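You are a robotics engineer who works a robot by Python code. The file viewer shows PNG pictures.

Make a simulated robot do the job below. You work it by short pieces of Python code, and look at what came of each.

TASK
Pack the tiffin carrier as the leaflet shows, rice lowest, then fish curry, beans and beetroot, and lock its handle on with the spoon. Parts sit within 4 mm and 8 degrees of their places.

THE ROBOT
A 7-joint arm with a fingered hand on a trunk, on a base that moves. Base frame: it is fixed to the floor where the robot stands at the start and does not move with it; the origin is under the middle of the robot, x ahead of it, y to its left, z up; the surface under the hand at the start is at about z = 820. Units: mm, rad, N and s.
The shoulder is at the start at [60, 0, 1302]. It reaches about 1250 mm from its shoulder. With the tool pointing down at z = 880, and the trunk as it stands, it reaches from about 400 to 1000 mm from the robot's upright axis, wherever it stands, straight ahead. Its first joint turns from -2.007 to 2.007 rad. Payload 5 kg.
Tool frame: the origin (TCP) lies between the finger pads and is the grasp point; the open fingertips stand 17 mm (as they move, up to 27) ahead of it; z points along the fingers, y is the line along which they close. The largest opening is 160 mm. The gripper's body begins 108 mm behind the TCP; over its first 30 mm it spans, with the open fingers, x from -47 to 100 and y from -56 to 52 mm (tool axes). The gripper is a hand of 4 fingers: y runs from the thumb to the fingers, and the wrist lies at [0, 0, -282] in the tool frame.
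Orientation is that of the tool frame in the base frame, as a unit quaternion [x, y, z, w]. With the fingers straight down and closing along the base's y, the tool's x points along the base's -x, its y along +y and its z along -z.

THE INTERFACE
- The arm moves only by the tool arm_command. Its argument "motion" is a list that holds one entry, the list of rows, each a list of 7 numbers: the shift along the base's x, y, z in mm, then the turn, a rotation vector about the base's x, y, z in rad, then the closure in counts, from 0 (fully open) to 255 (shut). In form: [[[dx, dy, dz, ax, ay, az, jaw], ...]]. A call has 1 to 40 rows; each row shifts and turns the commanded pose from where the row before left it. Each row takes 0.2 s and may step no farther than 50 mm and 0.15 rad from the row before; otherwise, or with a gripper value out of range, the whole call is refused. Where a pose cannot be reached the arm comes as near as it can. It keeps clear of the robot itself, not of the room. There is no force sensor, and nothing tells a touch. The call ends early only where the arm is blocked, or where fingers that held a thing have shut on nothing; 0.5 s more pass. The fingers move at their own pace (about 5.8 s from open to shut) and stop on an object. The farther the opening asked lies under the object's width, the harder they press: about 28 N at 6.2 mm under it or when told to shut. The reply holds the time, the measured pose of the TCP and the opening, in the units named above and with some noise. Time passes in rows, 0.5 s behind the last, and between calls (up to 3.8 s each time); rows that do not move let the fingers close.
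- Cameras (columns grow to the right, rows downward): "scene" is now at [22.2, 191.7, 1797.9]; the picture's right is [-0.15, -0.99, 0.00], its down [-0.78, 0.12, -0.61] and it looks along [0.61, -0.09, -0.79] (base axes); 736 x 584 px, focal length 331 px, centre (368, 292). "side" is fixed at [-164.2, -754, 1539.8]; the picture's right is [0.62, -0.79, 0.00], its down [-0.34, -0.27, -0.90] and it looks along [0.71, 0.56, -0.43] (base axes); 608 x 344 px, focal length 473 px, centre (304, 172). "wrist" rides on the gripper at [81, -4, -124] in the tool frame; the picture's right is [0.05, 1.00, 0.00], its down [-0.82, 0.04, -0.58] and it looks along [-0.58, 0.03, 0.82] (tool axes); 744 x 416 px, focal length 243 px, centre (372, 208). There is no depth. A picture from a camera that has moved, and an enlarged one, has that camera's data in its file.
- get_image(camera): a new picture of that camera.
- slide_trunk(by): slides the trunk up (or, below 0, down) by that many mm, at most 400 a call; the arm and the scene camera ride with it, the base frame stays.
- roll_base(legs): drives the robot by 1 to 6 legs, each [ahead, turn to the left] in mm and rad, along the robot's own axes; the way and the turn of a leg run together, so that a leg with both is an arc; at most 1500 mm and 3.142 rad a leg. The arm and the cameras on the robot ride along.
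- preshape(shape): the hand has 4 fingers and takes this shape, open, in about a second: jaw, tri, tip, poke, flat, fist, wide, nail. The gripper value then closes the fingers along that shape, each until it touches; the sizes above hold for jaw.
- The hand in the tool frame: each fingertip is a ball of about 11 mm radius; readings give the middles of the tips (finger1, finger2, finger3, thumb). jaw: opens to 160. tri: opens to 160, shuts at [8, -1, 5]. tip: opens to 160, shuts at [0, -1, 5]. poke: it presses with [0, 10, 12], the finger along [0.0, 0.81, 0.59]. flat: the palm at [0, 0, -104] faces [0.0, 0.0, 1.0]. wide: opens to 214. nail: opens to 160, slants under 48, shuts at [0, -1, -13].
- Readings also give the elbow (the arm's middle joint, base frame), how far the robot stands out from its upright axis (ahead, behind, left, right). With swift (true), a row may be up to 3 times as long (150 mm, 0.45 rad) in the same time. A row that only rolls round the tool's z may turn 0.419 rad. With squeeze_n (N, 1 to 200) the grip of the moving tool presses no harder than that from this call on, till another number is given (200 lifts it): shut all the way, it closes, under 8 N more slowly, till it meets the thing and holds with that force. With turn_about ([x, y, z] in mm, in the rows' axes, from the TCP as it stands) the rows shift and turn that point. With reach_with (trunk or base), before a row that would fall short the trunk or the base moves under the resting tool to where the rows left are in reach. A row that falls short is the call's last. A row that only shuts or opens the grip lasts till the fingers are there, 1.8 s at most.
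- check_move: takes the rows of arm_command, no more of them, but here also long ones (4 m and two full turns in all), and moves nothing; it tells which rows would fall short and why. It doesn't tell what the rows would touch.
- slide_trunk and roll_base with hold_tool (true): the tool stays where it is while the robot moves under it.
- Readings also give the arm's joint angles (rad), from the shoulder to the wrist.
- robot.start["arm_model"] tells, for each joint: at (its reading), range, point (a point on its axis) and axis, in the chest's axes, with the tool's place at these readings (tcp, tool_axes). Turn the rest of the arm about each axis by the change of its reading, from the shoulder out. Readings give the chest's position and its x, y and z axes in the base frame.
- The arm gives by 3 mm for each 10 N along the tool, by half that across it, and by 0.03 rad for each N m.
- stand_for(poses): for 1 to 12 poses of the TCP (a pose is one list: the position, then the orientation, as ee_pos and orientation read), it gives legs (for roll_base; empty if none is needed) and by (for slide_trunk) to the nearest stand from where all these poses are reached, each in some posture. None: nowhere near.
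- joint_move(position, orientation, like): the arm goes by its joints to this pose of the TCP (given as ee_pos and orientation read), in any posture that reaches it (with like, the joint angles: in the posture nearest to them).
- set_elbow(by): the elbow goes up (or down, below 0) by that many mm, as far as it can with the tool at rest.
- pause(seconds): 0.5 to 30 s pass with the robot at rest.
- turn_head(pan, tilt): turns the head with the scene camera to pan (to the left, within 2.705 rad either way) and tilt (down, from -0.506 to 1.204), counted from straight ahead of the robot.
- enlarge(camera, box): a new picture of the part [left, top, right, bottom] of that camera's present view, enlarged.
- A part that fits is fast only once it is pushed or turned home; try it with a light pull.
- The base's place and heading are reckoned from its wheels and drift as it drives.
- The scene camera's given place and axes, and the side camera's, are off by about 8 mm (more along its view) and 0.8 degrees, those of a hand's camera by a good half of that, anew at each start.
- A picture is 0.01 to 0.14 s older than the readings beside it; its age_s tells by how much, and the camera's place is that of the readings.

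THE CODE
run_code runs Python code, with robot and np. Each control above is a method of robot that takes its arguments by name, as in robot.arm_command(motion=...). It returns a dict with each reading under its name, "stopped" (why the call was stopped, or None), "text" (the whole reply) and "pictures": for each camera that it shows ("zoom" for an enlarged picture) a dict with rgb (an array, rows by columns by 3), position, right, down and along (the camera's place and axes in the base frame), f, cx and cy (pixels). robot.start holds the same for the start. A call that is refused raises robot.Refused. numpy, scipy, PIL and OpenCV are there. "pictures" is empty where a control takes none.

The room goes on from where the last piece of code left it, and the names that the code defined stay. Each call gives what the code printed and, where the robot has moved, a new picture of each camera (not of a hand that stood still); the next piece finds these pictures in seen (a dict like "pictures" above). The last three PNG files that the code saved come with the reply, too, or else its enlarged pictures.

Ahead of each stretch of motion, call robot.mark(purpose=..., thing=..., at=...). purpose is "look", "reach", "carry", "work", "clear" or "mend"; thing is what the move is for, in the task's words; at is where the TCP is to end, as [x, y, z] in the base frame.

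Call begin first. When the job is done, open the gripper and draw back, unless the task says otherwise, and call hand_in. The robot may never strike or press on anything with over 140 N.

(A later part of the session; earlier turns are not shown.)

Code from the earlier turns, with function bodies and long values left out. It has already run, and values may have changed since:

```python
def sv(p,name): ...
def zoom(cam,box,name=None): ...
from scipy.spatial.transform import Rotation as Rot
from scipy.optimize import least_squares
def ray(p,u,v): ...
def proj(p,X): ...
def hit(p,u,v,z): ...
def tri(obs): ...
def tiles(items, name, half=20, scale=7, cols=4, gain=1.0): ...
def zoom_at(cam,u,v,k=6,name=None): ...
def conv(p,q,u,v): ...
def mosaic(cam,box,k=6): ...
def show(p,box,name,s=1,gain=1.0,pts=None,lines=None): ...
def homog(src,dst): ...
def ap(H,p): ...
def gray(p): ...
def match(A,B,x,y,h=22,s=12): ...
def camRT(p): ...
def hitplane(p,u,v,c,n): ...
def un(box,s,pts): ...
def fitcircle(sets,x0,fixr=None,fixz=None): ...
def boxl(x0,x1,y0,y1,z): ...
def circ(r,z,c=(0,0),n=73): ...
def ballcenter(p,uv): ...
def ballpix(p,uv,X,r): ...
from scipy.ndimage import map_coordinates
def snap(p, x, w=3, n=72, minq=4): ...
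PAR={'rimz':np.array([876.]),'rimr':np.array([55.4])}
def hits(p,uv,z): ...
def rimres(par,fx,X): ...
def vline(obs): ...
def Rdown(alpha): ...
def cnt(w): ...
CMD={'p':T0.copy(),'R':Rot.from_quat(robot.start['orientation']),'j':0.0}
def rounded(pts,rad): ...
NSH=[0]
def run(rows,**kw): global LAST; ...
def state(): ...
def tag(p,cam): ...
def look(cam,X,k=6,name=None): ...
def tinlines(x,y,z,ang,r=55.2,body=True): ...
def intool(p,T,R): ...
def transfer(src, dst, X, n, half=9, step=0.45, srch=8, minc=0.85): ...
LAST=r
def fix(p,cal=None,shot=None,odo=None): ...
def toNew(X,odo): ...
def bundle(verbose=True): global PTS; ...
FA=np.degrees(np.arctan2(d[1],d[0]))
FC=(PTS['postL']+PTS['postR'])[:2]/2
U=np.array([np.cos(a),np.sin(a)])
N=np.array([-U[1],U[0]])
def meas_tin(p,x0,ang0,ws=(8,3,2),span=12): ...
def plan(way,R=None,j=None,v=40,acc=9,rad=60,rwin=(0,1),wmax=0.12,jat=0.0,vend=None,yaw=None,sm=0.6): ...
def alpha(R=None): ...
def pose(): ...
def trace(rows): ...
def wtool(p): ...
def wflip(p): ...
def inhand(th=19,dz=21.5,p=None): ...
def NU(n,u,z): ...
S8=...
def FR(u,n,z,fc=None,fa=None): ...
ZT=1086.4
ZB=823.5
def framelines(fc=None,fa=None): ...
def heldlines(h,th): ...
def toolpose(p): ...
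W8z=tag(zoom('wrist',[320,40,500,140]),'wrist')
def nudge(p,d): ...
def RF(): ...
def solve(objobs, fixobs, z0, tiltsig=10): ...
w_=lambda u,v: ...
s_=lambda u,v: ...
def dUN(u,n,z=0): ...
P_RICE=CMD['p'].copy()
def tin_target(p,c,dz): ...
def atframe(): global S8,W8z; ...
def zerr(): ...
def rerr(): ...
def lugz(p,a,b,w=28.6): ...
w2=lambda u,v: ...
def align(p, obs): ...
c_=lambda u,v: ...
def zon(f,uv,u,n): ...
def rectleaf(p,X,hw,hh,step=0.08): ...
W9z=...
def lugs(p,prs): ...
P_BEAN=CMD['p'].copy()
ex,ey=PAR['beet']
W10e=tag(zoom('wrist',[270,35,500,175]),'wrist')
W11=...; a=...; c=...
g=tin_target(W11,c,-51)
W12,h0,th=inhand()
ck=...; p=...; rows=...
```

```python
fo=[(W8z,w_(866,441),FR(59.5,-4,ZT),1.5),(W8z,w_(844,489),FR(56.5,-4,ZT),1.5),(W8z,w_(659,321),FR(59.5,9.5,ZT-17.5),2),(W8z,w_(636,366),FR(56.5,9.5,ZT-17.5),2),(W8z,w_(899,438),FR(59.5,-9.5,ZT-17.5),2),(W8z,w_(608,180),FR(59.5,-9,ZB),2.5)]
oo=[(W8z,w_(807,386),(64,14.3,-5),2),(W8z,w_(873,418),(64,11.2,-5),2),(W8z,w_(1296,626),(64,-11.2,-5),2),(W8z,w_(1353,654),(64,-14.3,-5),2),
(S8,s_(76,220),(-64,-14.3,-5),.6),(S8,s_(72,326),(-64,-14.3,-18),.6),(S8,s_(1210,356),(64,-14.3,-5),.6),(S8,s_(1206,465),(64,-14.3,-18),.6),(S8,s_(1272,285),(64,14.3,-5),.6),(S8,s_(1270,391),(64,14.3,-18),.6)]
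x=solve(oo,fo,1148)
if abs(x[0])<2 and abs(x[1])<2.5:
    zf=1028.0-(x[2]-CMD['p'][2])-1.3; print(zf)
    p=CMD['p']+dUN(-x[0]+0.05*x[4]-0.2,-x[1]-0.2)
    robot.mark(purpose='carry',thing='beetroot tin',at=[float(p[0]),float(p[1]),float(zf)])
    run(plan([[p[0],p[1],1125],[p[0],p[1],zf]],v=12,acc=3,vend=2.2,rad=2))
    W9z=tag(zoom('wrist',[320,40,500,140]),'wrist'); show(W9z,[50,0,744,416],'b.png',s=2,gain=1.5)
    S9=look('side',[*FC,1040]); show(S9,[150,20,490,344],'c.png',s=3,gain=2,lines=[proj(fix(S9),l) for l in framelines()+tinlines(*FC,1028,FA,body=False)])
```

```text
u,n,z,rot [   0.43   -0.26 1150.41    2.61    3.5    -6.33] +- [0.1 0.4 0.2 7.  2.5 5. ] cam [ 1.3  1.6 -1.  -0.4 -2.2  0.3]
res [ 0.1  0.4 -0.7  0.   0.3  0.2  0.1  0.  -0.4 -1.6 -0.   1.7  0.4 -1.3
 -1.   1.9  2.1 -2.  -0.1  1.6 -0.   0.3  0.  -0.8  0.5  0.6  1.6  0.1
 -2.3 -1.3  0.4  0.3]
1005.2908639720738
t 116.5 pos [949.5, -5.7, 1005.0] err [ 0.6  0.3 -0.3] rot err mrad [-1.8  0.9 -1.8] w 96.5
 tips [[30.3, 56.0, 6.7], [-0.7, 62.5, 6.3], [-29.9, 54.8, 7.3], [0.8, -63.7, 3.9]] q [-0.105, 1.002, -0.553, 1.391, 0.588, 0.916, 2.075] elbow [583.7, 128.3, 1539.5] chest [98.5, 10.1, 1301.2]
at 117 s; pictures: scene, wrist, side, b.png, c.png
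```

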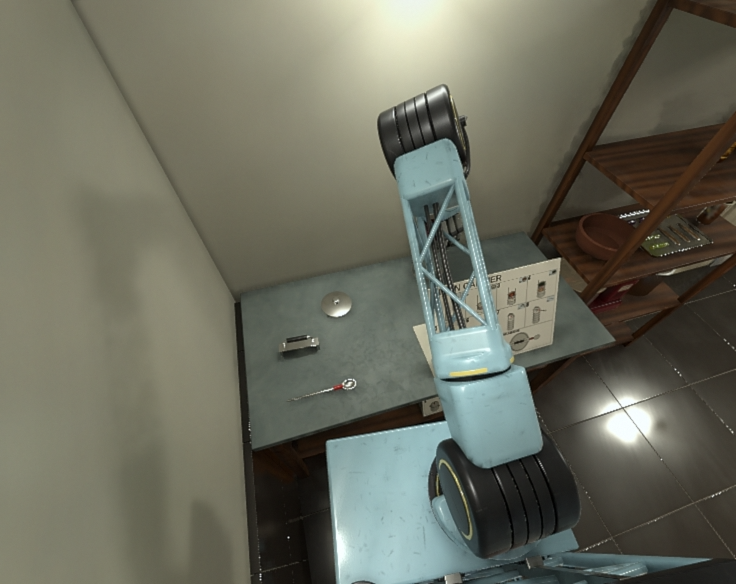

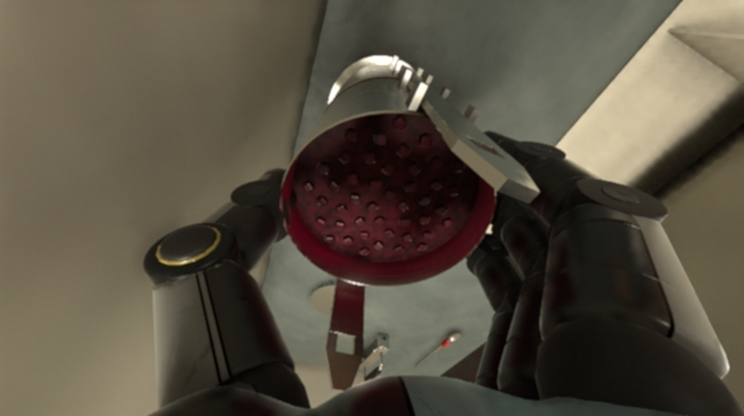

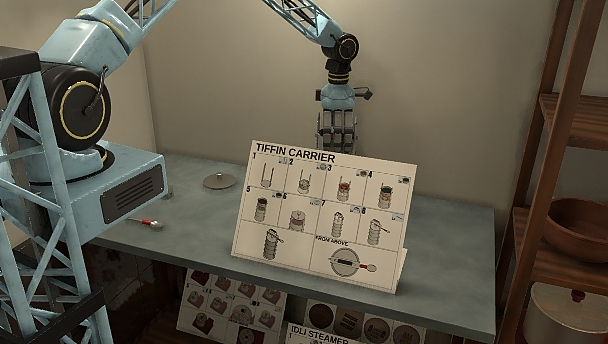

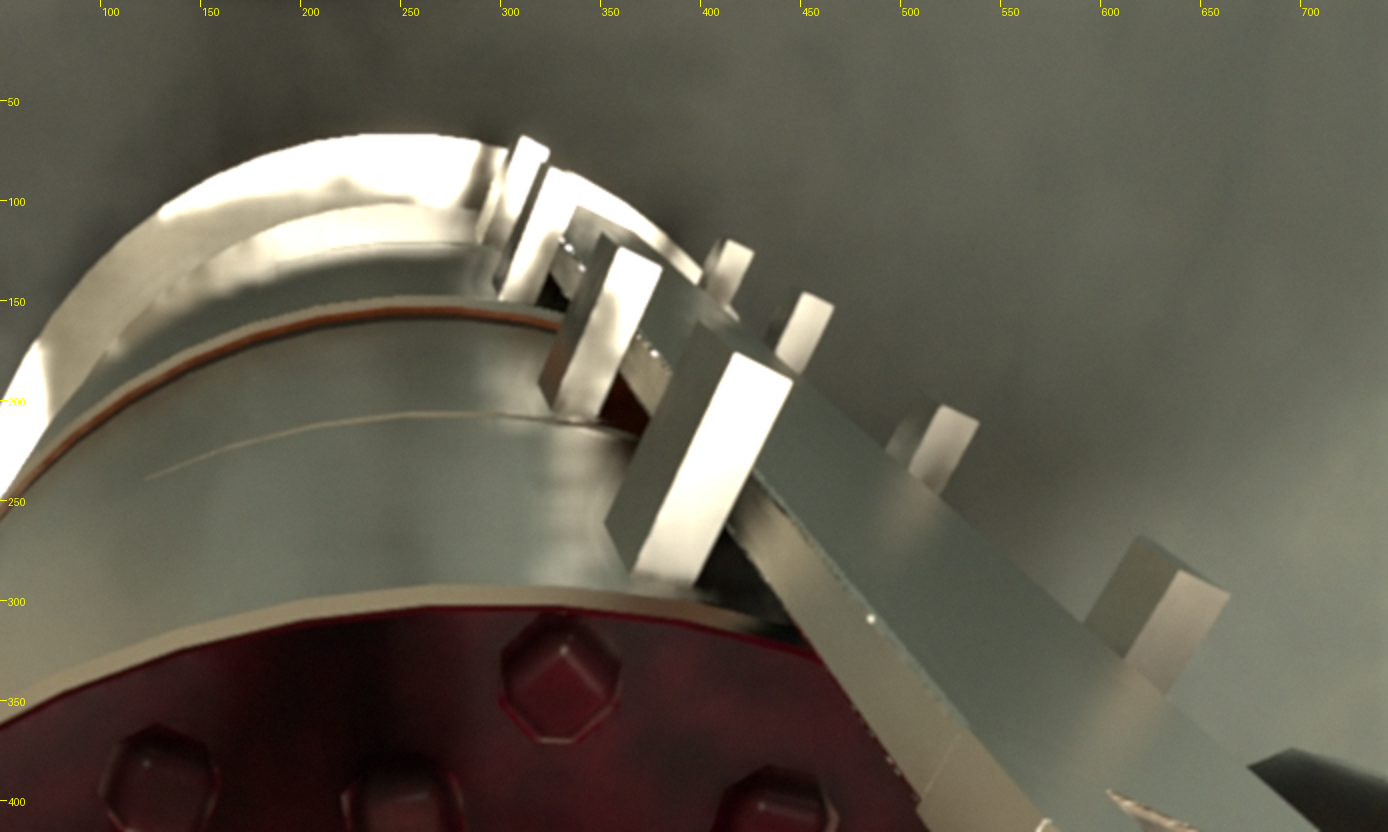

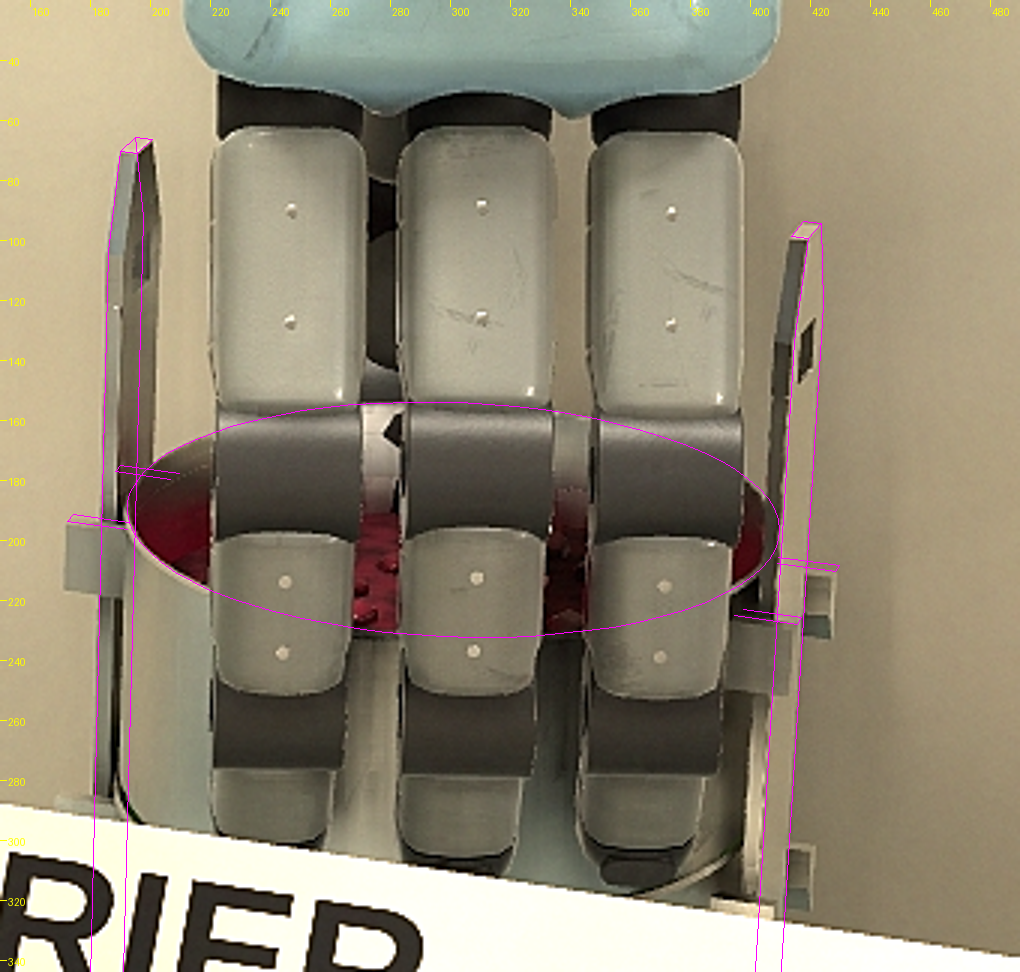

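```python
lugs(W9z,[((735,351),(1231,594)),((620,246),(980,421)),((551,166),(835,305)),((523,134),(754,251))])
P_BEET=CMD['p'].copy(); p=CMD['p']; q=NU(865,280,1128)
robot.mark(purpose='clear',thing='beetroot tin',at=[float(v) for v in q])
run([[0,0,-0.6,0,0,0,CMD['j']],[0,0,0,0,0,0,cnt(118)]])
run(plan([[p[0],p[1],1126],q],v=24,acc=6,vend=9,rad=14))
Wr=tag(zoom('wrist',[220,0,500,157]),'wrist'); print(meas_tin(Wr,[*FC,1028],FA))
Sr=look('side',[*FC,1050]); show(Sr,[150,20,490,344],'c.png',s=3.5,gain=2,lines=[proj(fix(Sr),l) for l in framelines()+tinlines(*FC,1027.6,FA,body=False)])
kx,ky,kz=PTS['knob']
robot.mark(purpose='reach',thing='lid',at=[float(kx),float(ky),853.0])
r=robot.preshape(shape='tri'); LAST=r; NSH[0]+=1; CMD['j']=0.0; state()
Rl=Rdown(FA+10); tp=np.array([kx,ky,890])-Rl.apply([8,-1,0])
rows=plan([NU(840,-30,1110),tp],R=Rl,j=cnt(46),rad=[150],v=34,acc=7); trace(rows)
ck=robot.check_move(motion=[rows])['text']; print(ck)
if 'every row' in ck:
    run(rows)
    W13=tag(zoom('wrist',[220,40,560,230]),'wrist'); S13=look('side',[kx,ky,870])
    show(W13,[0,0,744,416],'a.png',s=2,gain=1.3); show(S13,[100,0,520,344],'b.png',s=3,gain=2)
```

```text
[[  64.8   -2.  1024.6   -0.5]
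 [  64.6   -2.5  974.7   -0.1]
 [  65.7   -1.6  925.    -0. ]
 [  65.7   -3.   874.6   -0.6]]
t 118.4 pos [949.7, -6.5, 1004.6] err [ 0.8 -0.5 -0.1] rot err mrad [ 1.8 -0.9 -3.6] w 119.1
 tips [[30.5, 69.2, 5.7], [0.2, 70.0, 7.4], [-29.5, 69.9, 7.5], [-0.1, -71.5, 4.1]] q [-0.103, 1.002, -0.55, 1.393, 0.592, 0.913, 2.073] elbow [585.0, 125.4, 1539.0] chest [98.4, 10.0, 1301.2]
t 120.9 pos [910.5, 5.5, 1128.5] err [1.3 0.7 0.5] rot err mrad [ 0.9 -2.7 -3.6] w 118.8
 tips [[30.5, 69.2, 5.7], [0.4, 69.3, 5.6], [-29.5, 69.9, 7.5], [-0.1, -71.5, 4.1]] q [-0.192, 0.803, -0.635, 1.506, 0.531, 1.005, 2.093] elbow [521.9, 140.1, 1620.1] chest [97.6, 9.2, 1302.9]
(array([ 948.209,   -6.616, 1027.78 ]), np.float64(-72.05965595948113), np.float64(0.08))
t 121.8 pos [910.3, 5.7, 1128.8] err [1.1 0.9 0.8] rot err mrad [ 1.8 -0.9 -3.6] w 158.4
 tips [[29.9, 90.1, 5.6], [-0.3, 90.4, 6.5], [-30.2, 123.0, -14.5], [0.1, -90.7, 4.5]] q [-0.192, 0.805, -0.635, 1.504, 0.531, 1.009, 2.094] elbow [521.9, 140.1, 1620.1] chest [97.4, 9.3, 1302.9]
N 865 U 275 z 1128 a -53 j 182 | N 864 U 264 z 1127 a -53 j 182 | N 862 U 246 z 1126 a -53 j 182 | N 860 U 222 z 1125 a -54 j 182 | N 858 U 191 z 1123 a -54 j 182 | N 855 U 159 z 1121 a -55 j 182 | N 853 U 127 z 1119 a -55 j 182 | N 850 U 96 z 1116 a -56 j 182 | N 847 U 64 z 1110 a -56 j 182 | N 845 U 34 z 1099 a -57 j 182 | N 842 U 7 z 1082 a -58 j 182 | N 840 U -17 z 1061 a -58 j 182 | N 838 U -36 z 1035 a -59 j 182 | N 836 U -51 z 1007 a -59 j 182 | N 835 U -61 z 977 a -60 j 182 | N 833 U -68 z 947 a -60 j 182 | N 832 U -74 z 923 a -61 j 182 | N 832 U -78 z 905 a -61 j 182 | N 831 U -81 z 894 a -62 j 182 | N 831 U -82 z 890 a -62 j 182 | 
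every row is in reach
fingertips at the last pose, as now bent (base frame): [[699.0, 269.0, 884.0], [685.0, 296.0, 884.0], [641.0, 306.0, 904.0], [844.0, 381.0, 886.0]]
t 126.4 pos [764.1, 338.1, 889.3] err [ 0.5  0.4 -0.7] rot err mrad [ 1.   1.7 -1.6] w 45.4
 tips [[29.2, 32.7, 6.2], [0.5, 32.8, 7.8], [-29.2, 125.1, -14.9], [0.0, -36.0, 3.3]] q [-0.634, 1.018, -0.475, 1.705, 0.752, 0.611, 2.555] elbow [475.2, 336.6, 1529.8] chest [97.3, 9.4, 1302.9]
at 126 s; pictures: scene, wrist, side, c.png, a.png, b.png
```

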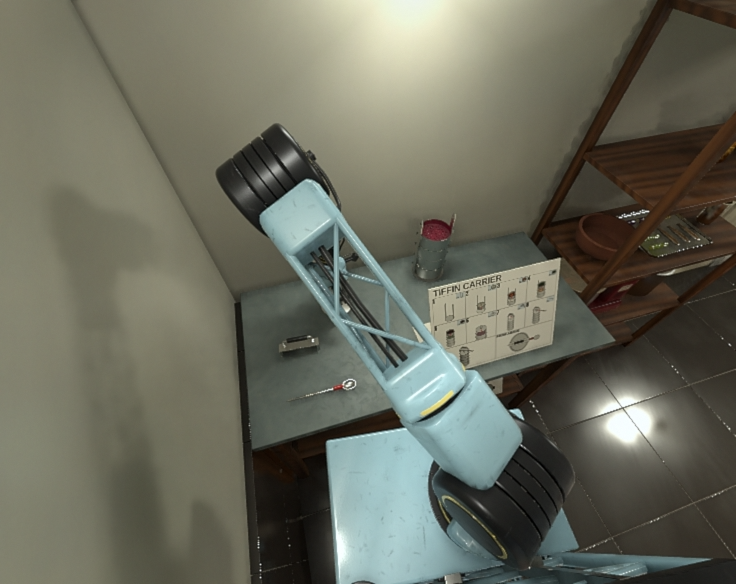

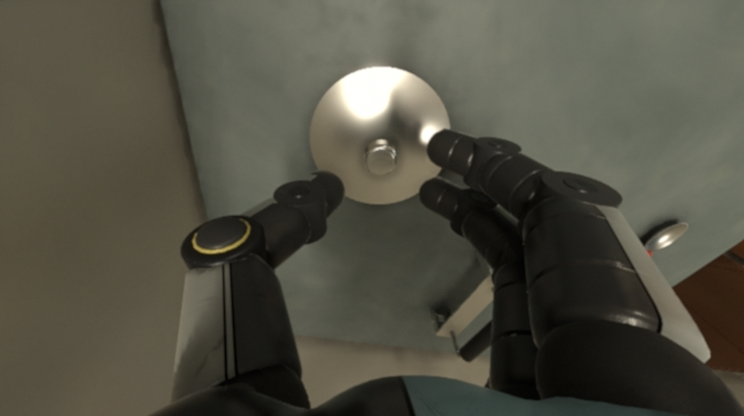

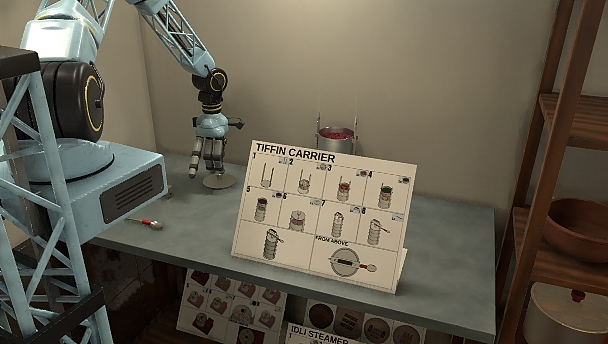

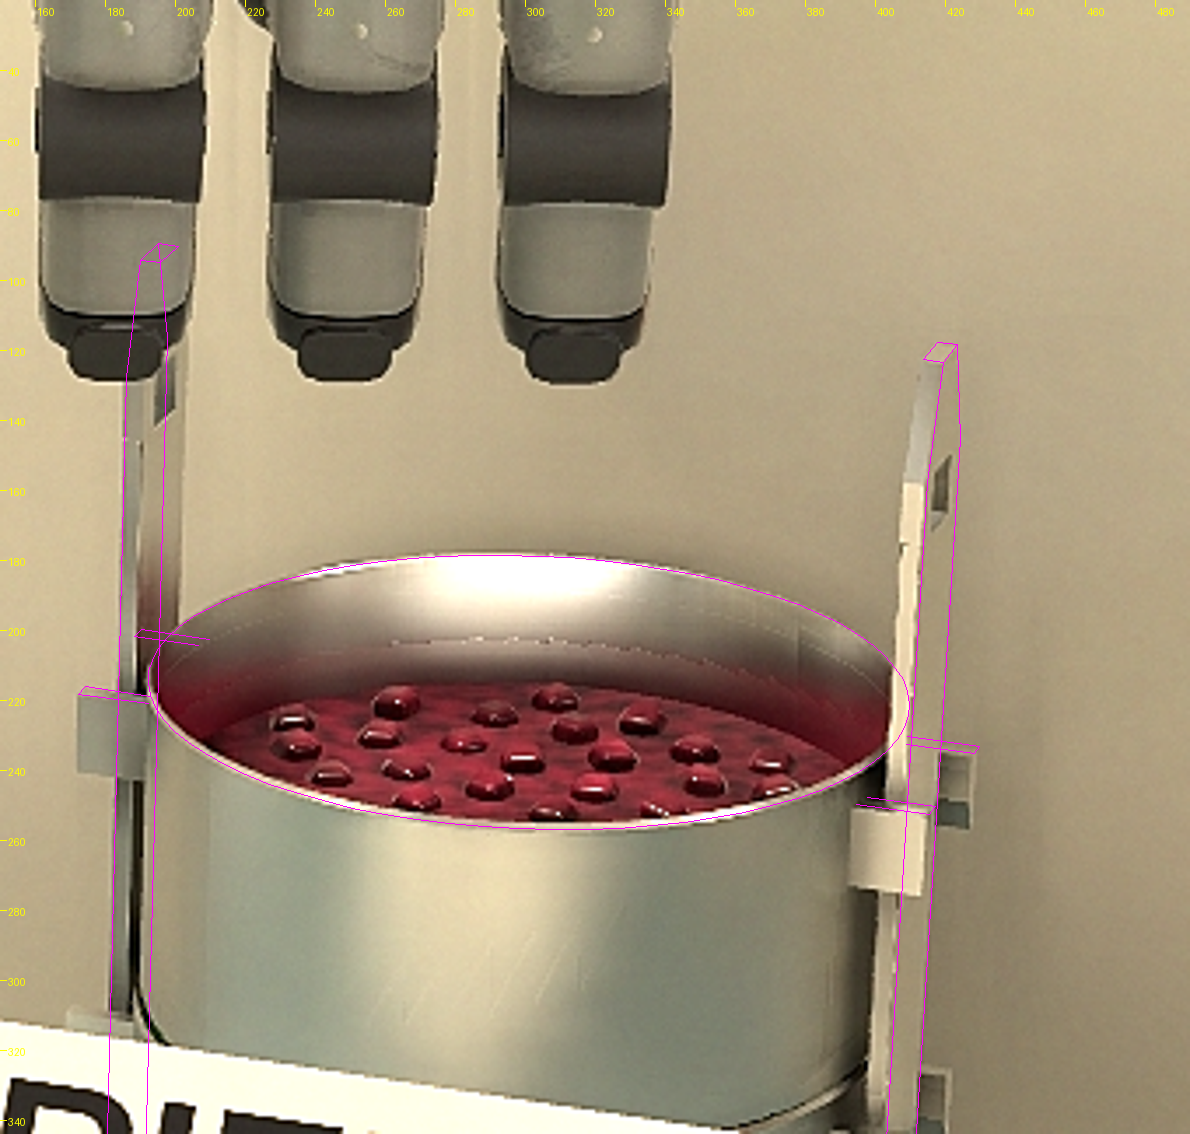

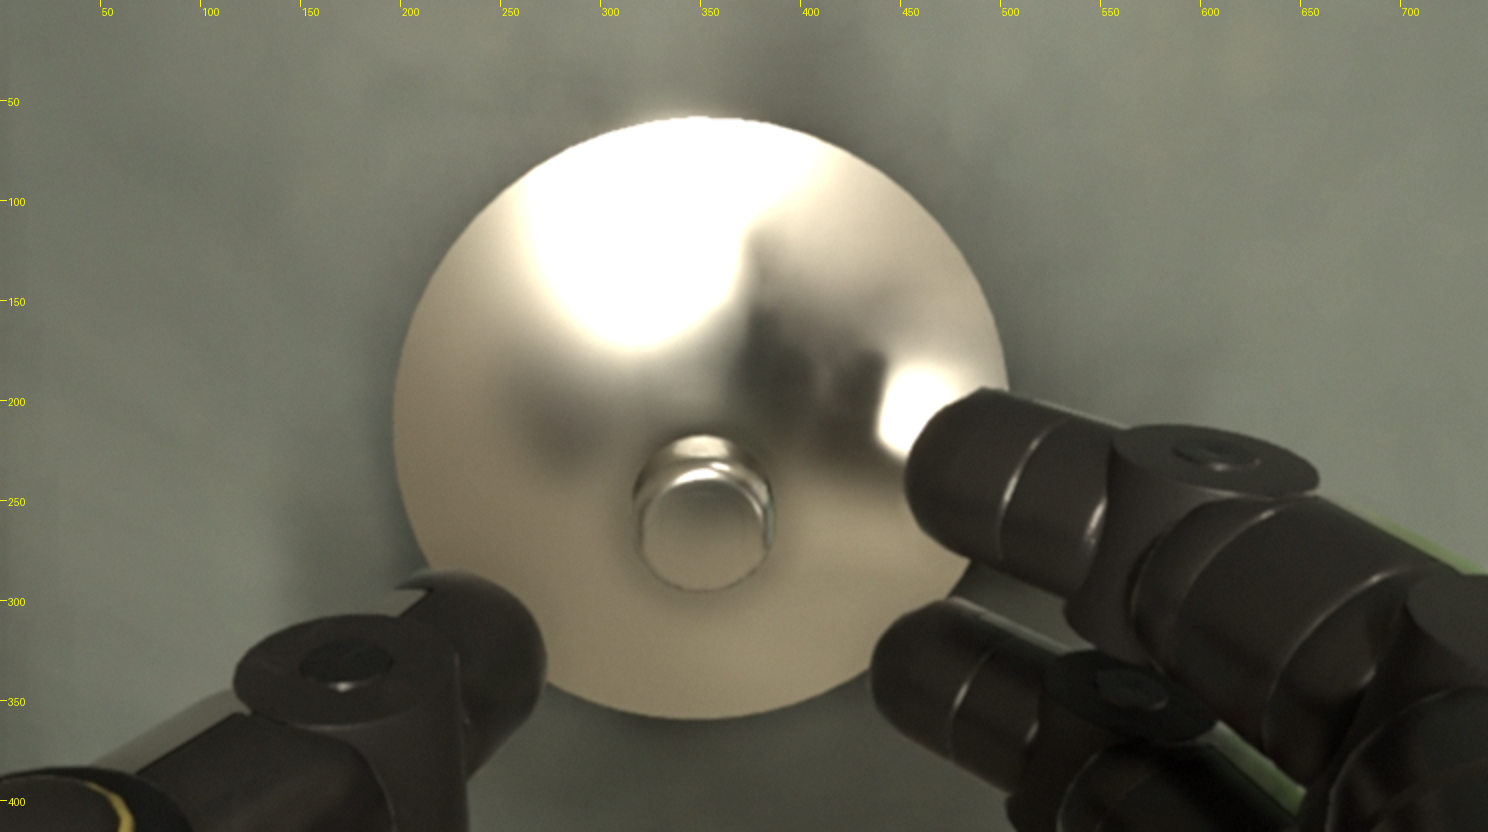

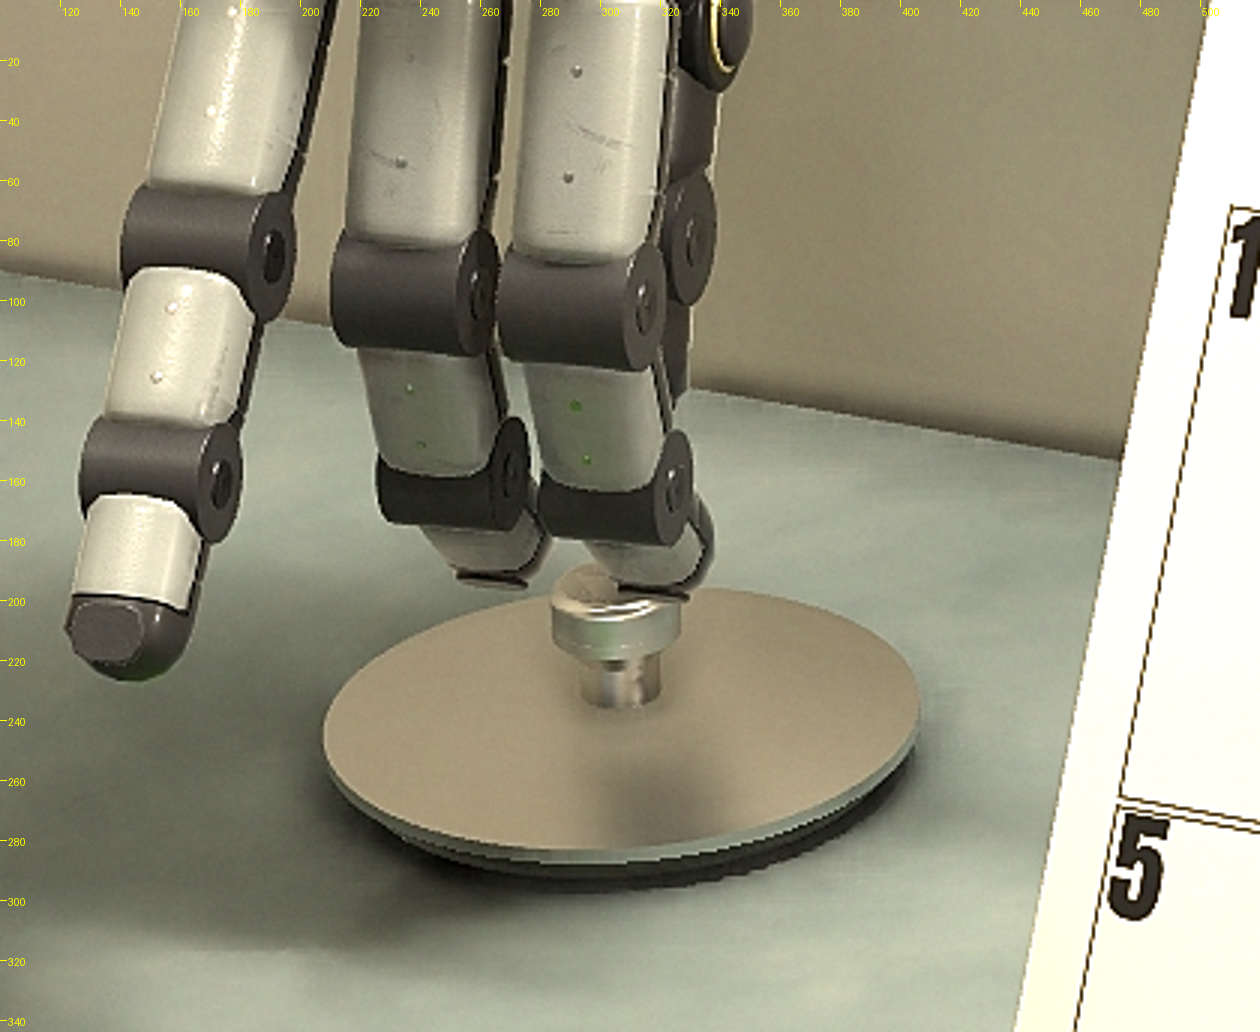

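```python
def meas_disc(p,x0,r=55.0,ws=(10,5,2),tilt=False):
    x=np.r_[x0[:3],r]; f=fix(p)
    for w in ws:
        e=snap(p,x,w=w,n=60)
        s=least_squares(lambda y:np.linalg.norm(hits(f,e,y[2])[:,:2]-y[:2],axis=1)-r,x[:3],loss='cauchy',f_scale=0.25); x[:3]=s.x
    return x[:3],np.median(np.abs(s.fun)).round(2)
c,e=meas_disc(W13,[kx,ky,828]); ct,e2_=meas_disc(wflip(W13),[8,1,-62]); w=CMD['p']+CMD['R'].apply(ct*[1,-1,-1]); print(c,e,w,ct)
g=(c+w)/2-CMD['R'].apply([0,-0.3,0])
if np.hypot(g[0]-kx,g[1]-ky)<3:
    robot.mark(purpose='reach',thing='lid',at=[float(g[0]),float(g[1]),853.5])
    rows=plan([[g[0],g[1],878],[g[0],g[1],853.5]],v=12,acc=5,rad=6,j=cnt(38))
    run(rows+[[0,0,0,0,0,0,cnt(38)],[0,0,0,0,0,0,cnt(13)]],squeeze_n=16)
    W14=tag(zoom('wrist',[220,60,560,250]),'wrist'); S14=look('side',[kx,ky,860])
    print(meas_disc(wflip(W14),[0,0,-25.5]))
    show(W14,[0,0,744,416],'a.png',s=2,gain=1.3); show(S14,[100,0,520,344],'b.png',s=3,gain=2)
```

```text
[768.244 331.815 828.342] 0.01 [768.161 331.409 828.218] [  7.751   1.05  -61.782]
t 129.1 pos [769.8, 332.8, 853.3] err [ 1.9  1.3 -0.2] rot err mrad [-0.7  2.7  0.2] w 19.0
 tips [[29.5, 10.1, 2.5], [-0.6, 22.2, 5.7], [-29.7, 107.4, -1.2], [-0.1, -18.9, 2.8]] q [-0.6, 1.075, -0.445, 1.677, 0.775, 0.576, 2.529] elbow [493.7, 335.7, 1507.8] chest [97.4, 9.5, 1302.9]
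(array([  0.07 ,  -2.155, -25.141]), np.float64(0.09))
at 129 s; pictures: scene, wrist, side, a.png, b.png
```

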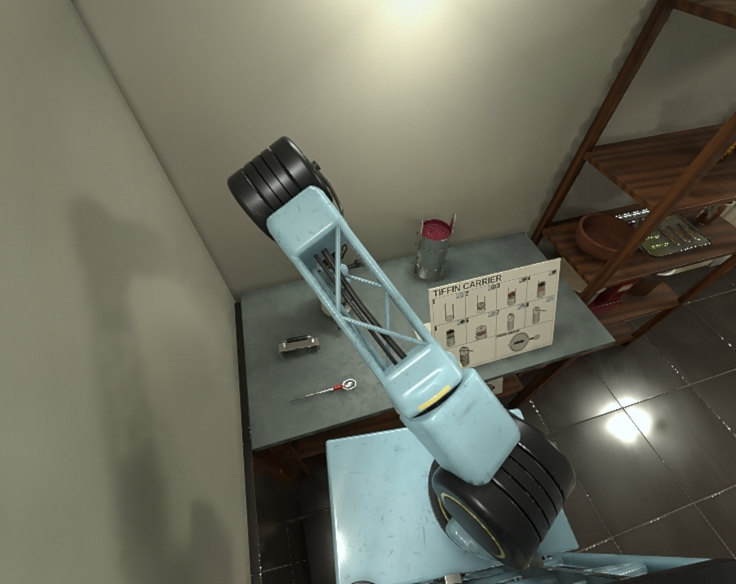

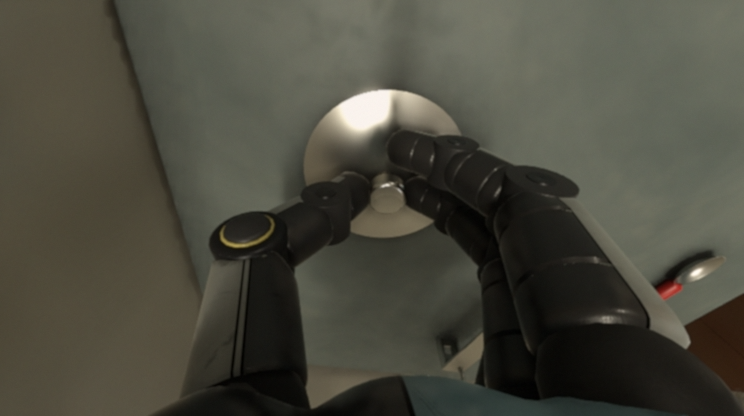

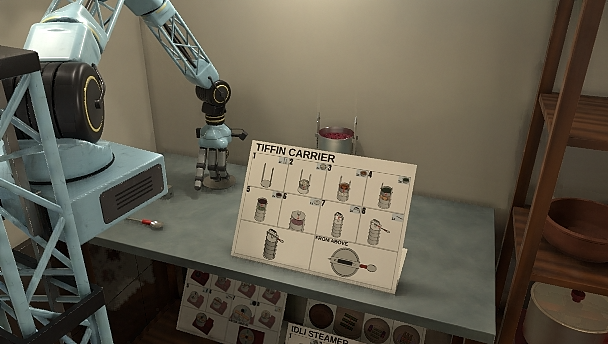

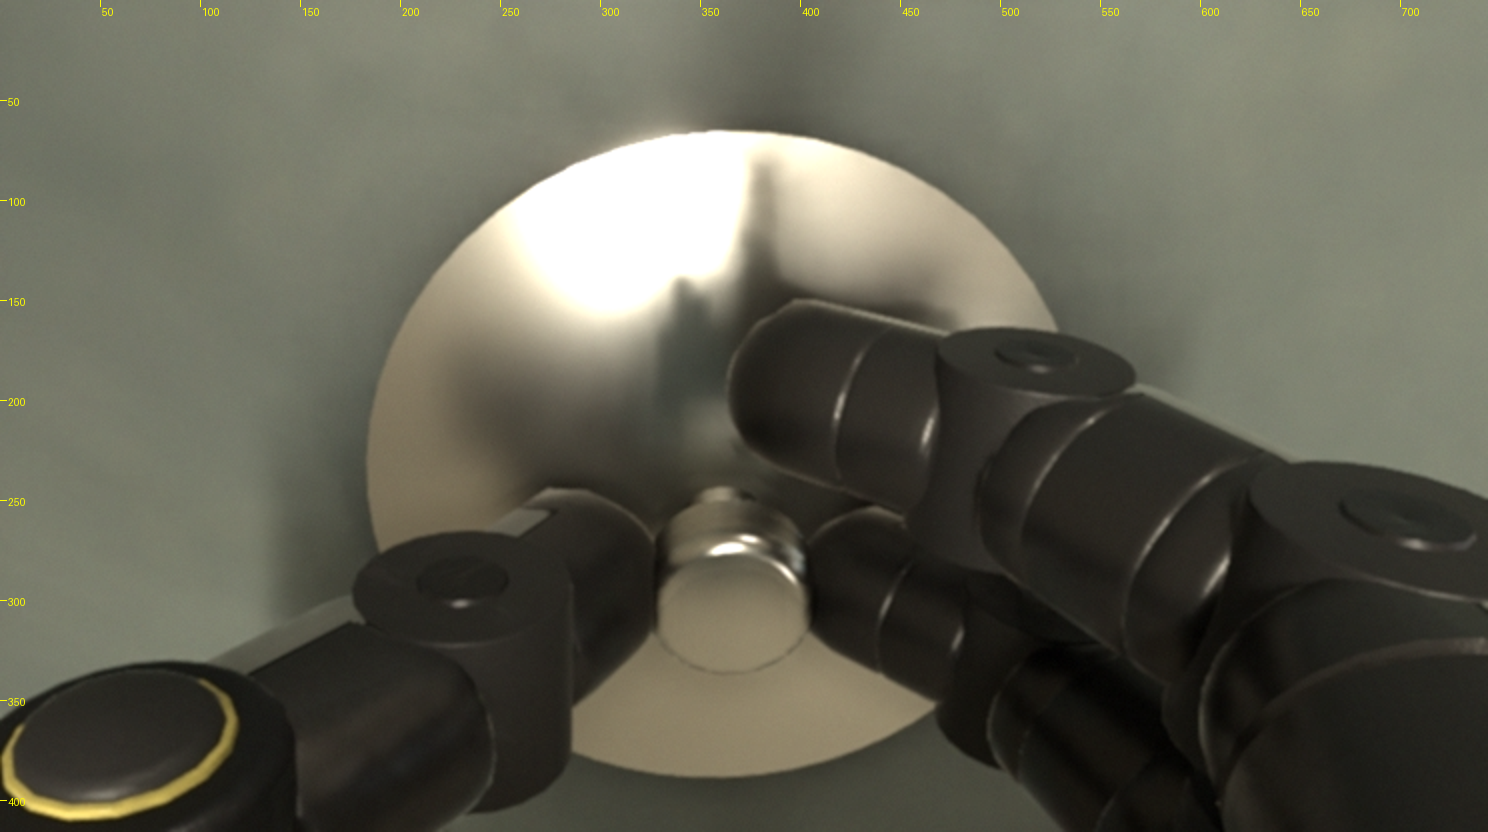

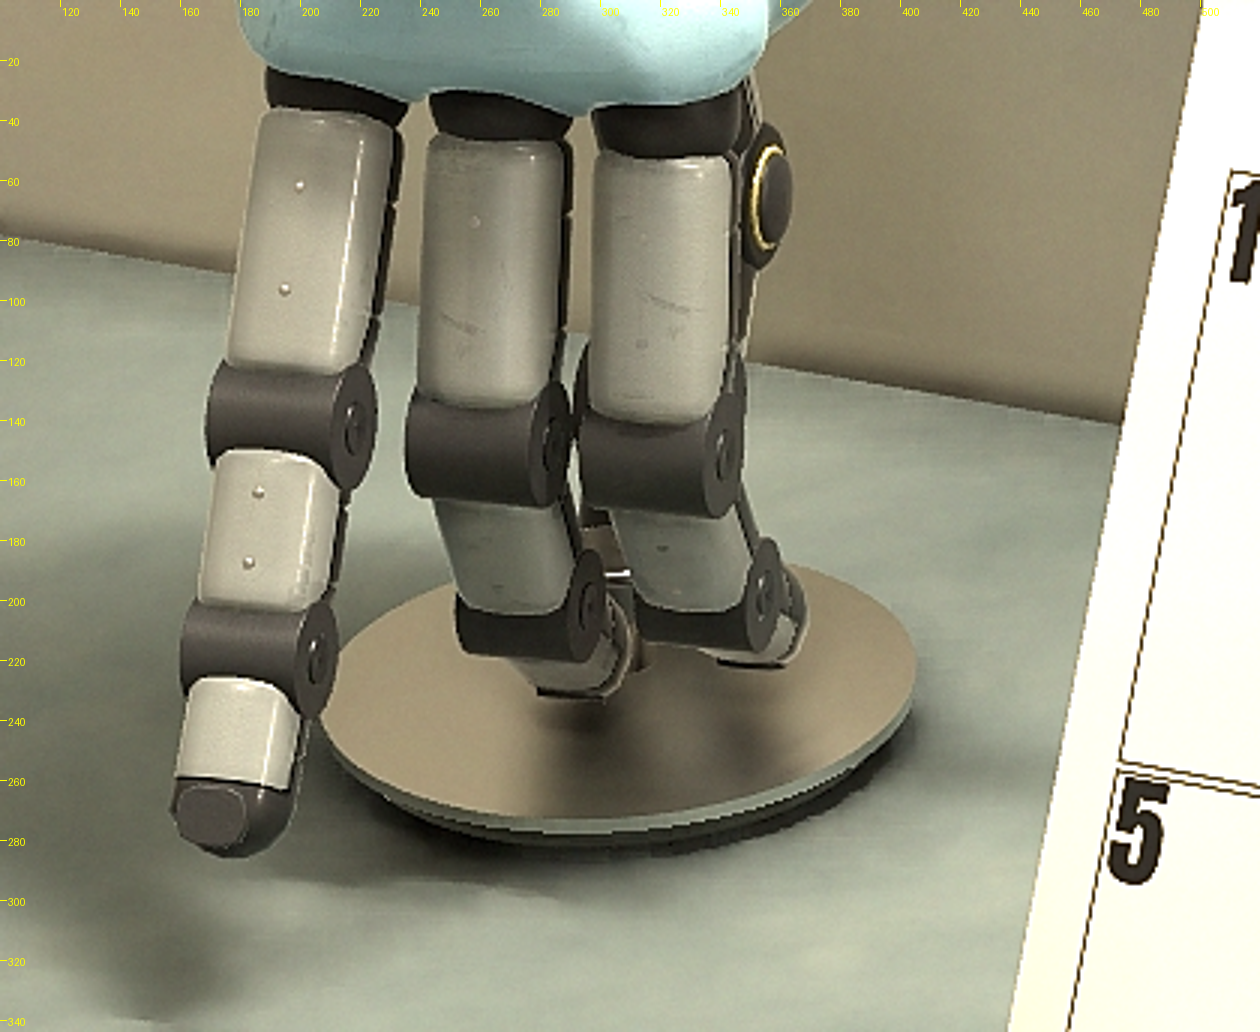

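```python
def disc5(p,x0,r=55.0,ws=(10,5,2,2)):
    # centre and tilt (mrad about x, y) of a disc, in the axes of the picture's pose
    f=fix(p); x=np.array(x0,float); im=np.asarray(p['rgb']).astype(np.float32); t=np.linspace(0,2*np.pi,120,endpoint=False)
    for w in ws:
        Rm=Rot.from_rotvec([x[3]/1000,x[4]/1000,0]).as_matrix(); C=lambda t:np.c_[r*np.cos(t),r*np.sin(t),0*t]@Rm.T+x[:3]
        a=proj(f,C(t)); tg=proj(f,C(t+.01))-a; nr=np.c_[tg[:,1],-tg[:,0]]; nr/=np.linalg.norm(nr,axis=1)[:,None]
        s=np.arange(-w,w+.01,.1); E=[]
        for q,d in zip(a,nr):
            pr=np.array([map_coordinates(im[...,c],[q[1]-.5+s*d[1],q[0]-.5+s*d[0]],order=1) for c in range(3)])
            g=np.linalg.norm(pr[:,14:]-pr[:,:-14],axis=0); i=g.argmax()
            if 0<i<len(g)-1 and g[i]>10: E.append(q+d*s[i+7])
        D=np.array([ray(f,*e)[1] for e in E]); o=f['position']
        def res(y):
            n=Rot.from_rotvec([y[3]/1000,y[4]/1000,0]).apply([0,0,1]); X=o+D*(((y[:3]-o)@n)/(D@n))[:,None]; return np.r_[np.linalg.norm(X-y[:3],axis=1)-r,y[3:]/500]
        sol=least_squares(res,x,loss='cauchy',f_scale=0.15); x=sol.x
    return x,np.median(np.abs(sol.fun)).round(3),len(E)
print(disc5(wflip(W14),[0,-2,-25,0,0]))
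robot.mark(purpose='carry',thing='lid',at=[float(FC[0]),float(FC[1]),1055.0])
p=CMD['p']; run(plan([[p[0],p[1],880]],v=10,acc=3,vend=5))
W15=tag(zoom('wrist',[220,60,560,250]),'wrist'); S15=look('side',[kx,ky,860])
print(disc5(wflip(W15),[0,-2,-25,0,0]))
show(W15,[0,0,744,416],'a.png',s=2,gain=1.3); show(S15,[100,0,520,344],'b.png',s=3,gain=2,lines=[proj(fix(S15),circ(55,828.3+26.5,[kx,ky]))])
```

```text
(array([  0.111,  -2.289, -24.915,  12.054,  -0.423]), np.float64(0.046), 78)
t 130.6 pos [768.4, 332.3, 880.0] err [0.5 0.8 0. ] rot err mrad [ 1.   1.7 -1.6] w 14.9
 tips [[30.4, 7.9, 1.8], [-0.1, 22.5, 7.6], [-30.0, 104.9, 0.0], [-0.4, -19.0, 3.3]] q [-0.616, 1.033, -0.468, 1.698, 0.759, 0.6, 2.539] elbow [485.2, 334.7, 1523.8] chest [97.5, 9.5, 1302.9]
(array([  0.005,  -2.057, -26.214,  53.281,   4.476]), np.float64(0.046), 78)
at 131 s; pictures: scene, wrist, side, a.png, b.png
```

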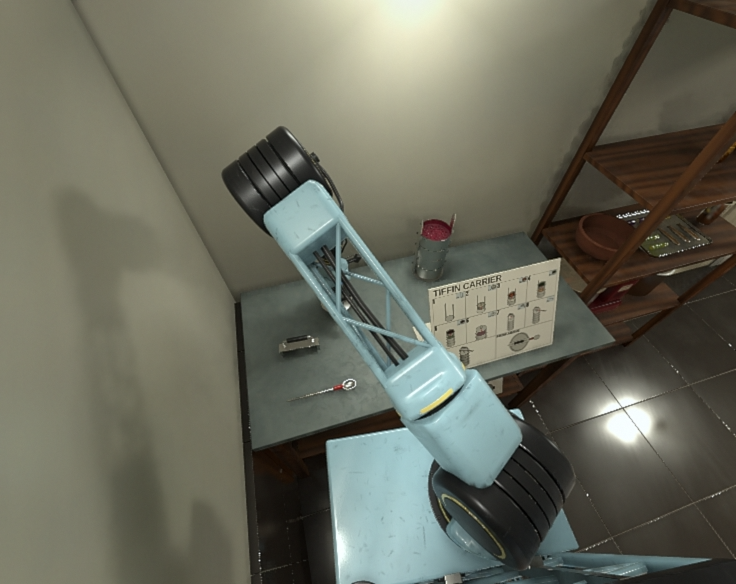

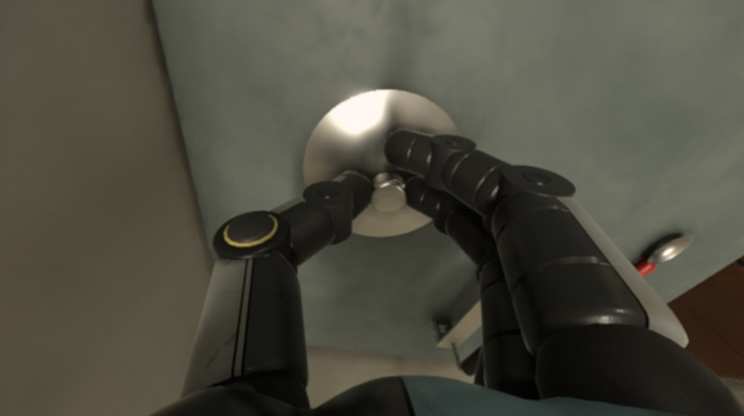

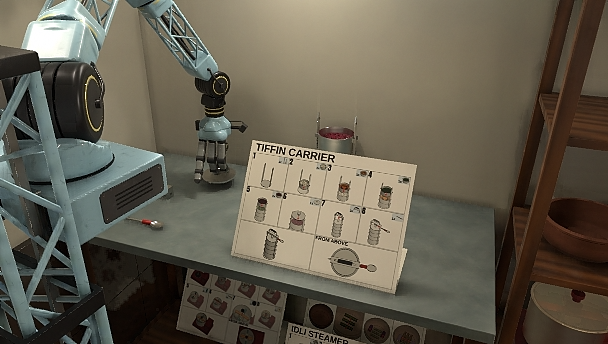

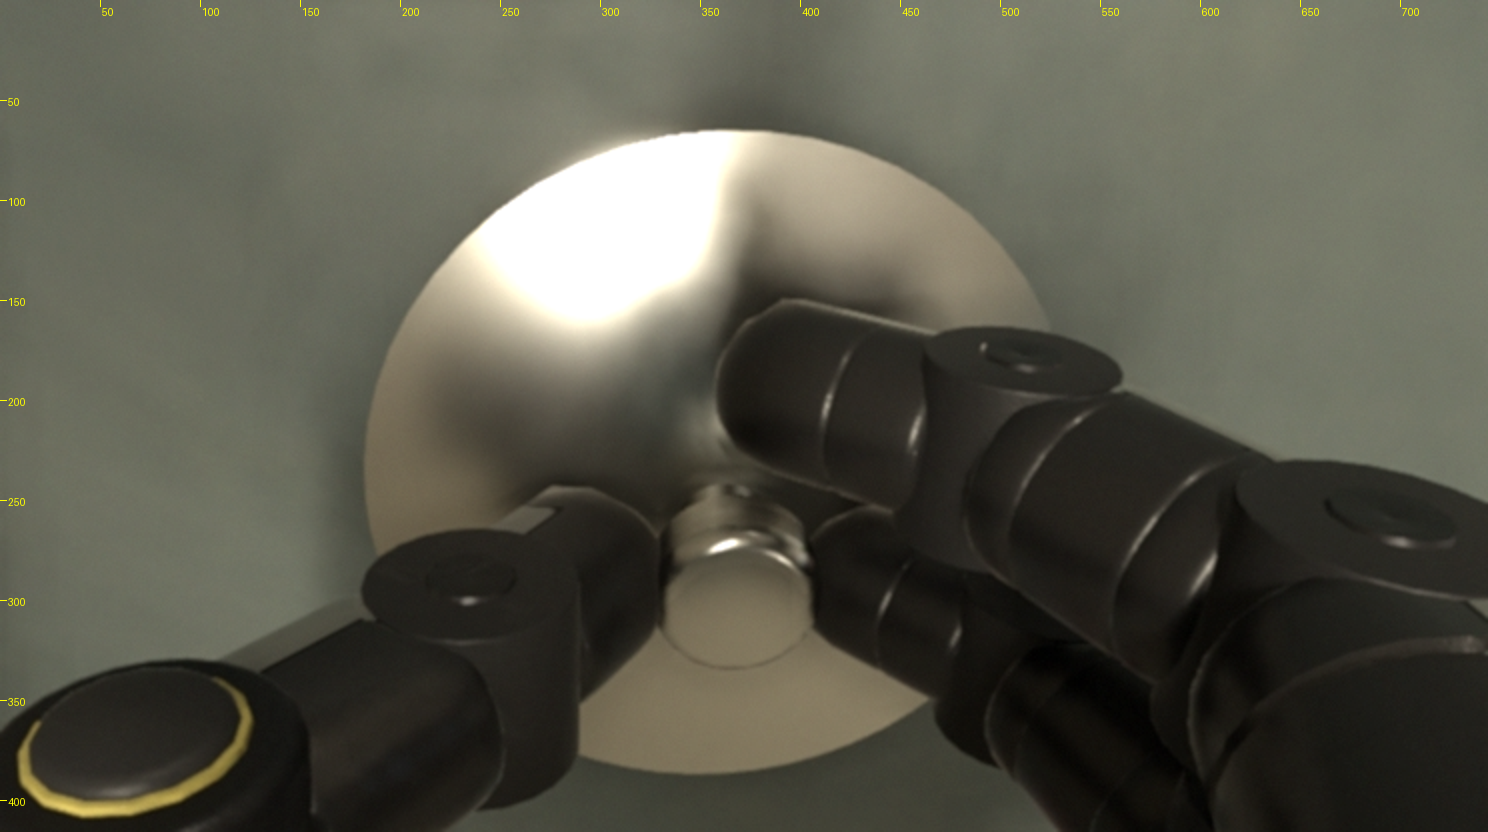

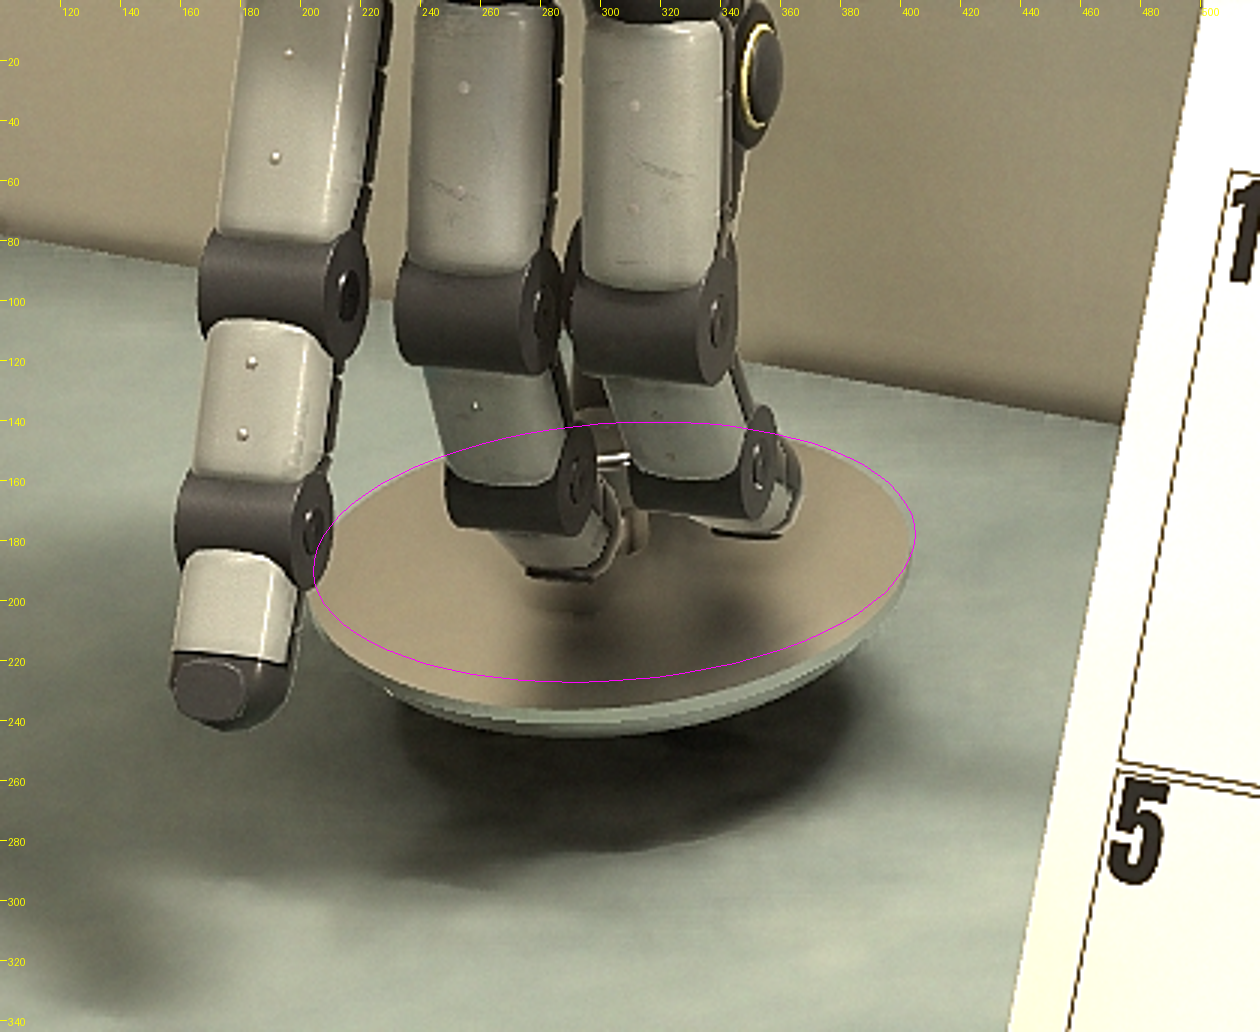

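```python
FCc=np.array([947.3,-6.2])
Rt=Rdown(FA+10)*Rot.from_rotvec([-0.045,0,0]); hl=np.array([0,2.1,26.2]); tp=np.r_[FCc,1103]-Rt.apply(hl); p=CMD['p']
robot.mark(purpose='carry',thing='lid',at=[float(tp[0]),float(tp[1]),1056.0])
rows=plan([NU(845,-20,1142),[tp[0],tp[1],1142],tp],R=Rt,v=36,acc=6,rad=[150,40],rwin=(0.1,0.8)); trace(rows)
ck=robot.check_move(motion=[rows])['text']; print(ck)
if 'every row' in ck:
    run(rows)
    W16=tag(zoom('wrist',[220,50,560,240]),'wrist'); print(disc5(wflip(W16),[0,-2,-26,50,0]))
    atframe(); show(W16,[100,0,644,416],'a.png',s=2,gain=1.3)
```

```text
N 833 U -74 z 884 a -62 j 234 | N 834 U -72 z 893 a -62 j 234 | N 834 U -69 z 908 a -62 j 234 | N 835 U -64 z 929 a -62 j 234 | N 836 U -59 z 955 a -62 j 234 | N 838 U -52 z 986 a -62 j 234 | N 840 U -44 z 1019 a -62 j 234 | N 842 U -32 z 1051 a -62 j 234 | N 845 U -15 z 1080 a -62 j 234 | N 850 U 8 z 1104 a -62 j 234 | N 855 U 36 z 1123 a -62 j 234 | N 860 U 67 z 1134 a -62 j 234 | N 866 U 100 z 1141 a -62 j 234 | N 872 U 133 z 1142 a -62 j 234 | N 877 U 167 z 1142 a -62 j 234 | N 883 U 200 z 1142 a -62 j 234 | N 889 U 232 z 1142 a -62 j 234 | N 893 U 258 z 1142 a -62 j 234 | N 897 U 279 z 1141 a -62 j 234 | N 899 U 293 z 1138 a -62 j 234 | N 901 U 301 z 1133 a -62 j 234 | N 901 U 302 z 1129 a -62 j 234 | 
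every row is in reach
fingertips at the last pose, as now bent (base frame): [[958.0, -34.0, 1127.0], [931.0, -15.0, 1123.0], [844.0, -27.0, 1133.0], [967.0, 5.0, 1124.0]]
t 135.5 pos [950.9, -5.2, 1129.9] err [ 0.7 -0.6  0.8] rot err mrad [ 5.2 -4.3  2.8] w 15.4
 tips [[29.9, 10.9, 3.3], [-0.2, 21.3, 7.1], [-30.4, 105.9, 0.0], [-0.2, -20.5, 4.4]] q [-0.157, 0.902, -0.661, 1.323, 0.538, 1.131, 2.281] elbow [555.5, 135.4, 1585.8] chest [97.4, 9.3, 1302.9]
(array([  0.025,  -1.445, -26.555,  13.014,   5.871]), np.float64(0.046), 68)
at 135 s; pictures: scene, wrist, side, b.png, c.png, a.png
```

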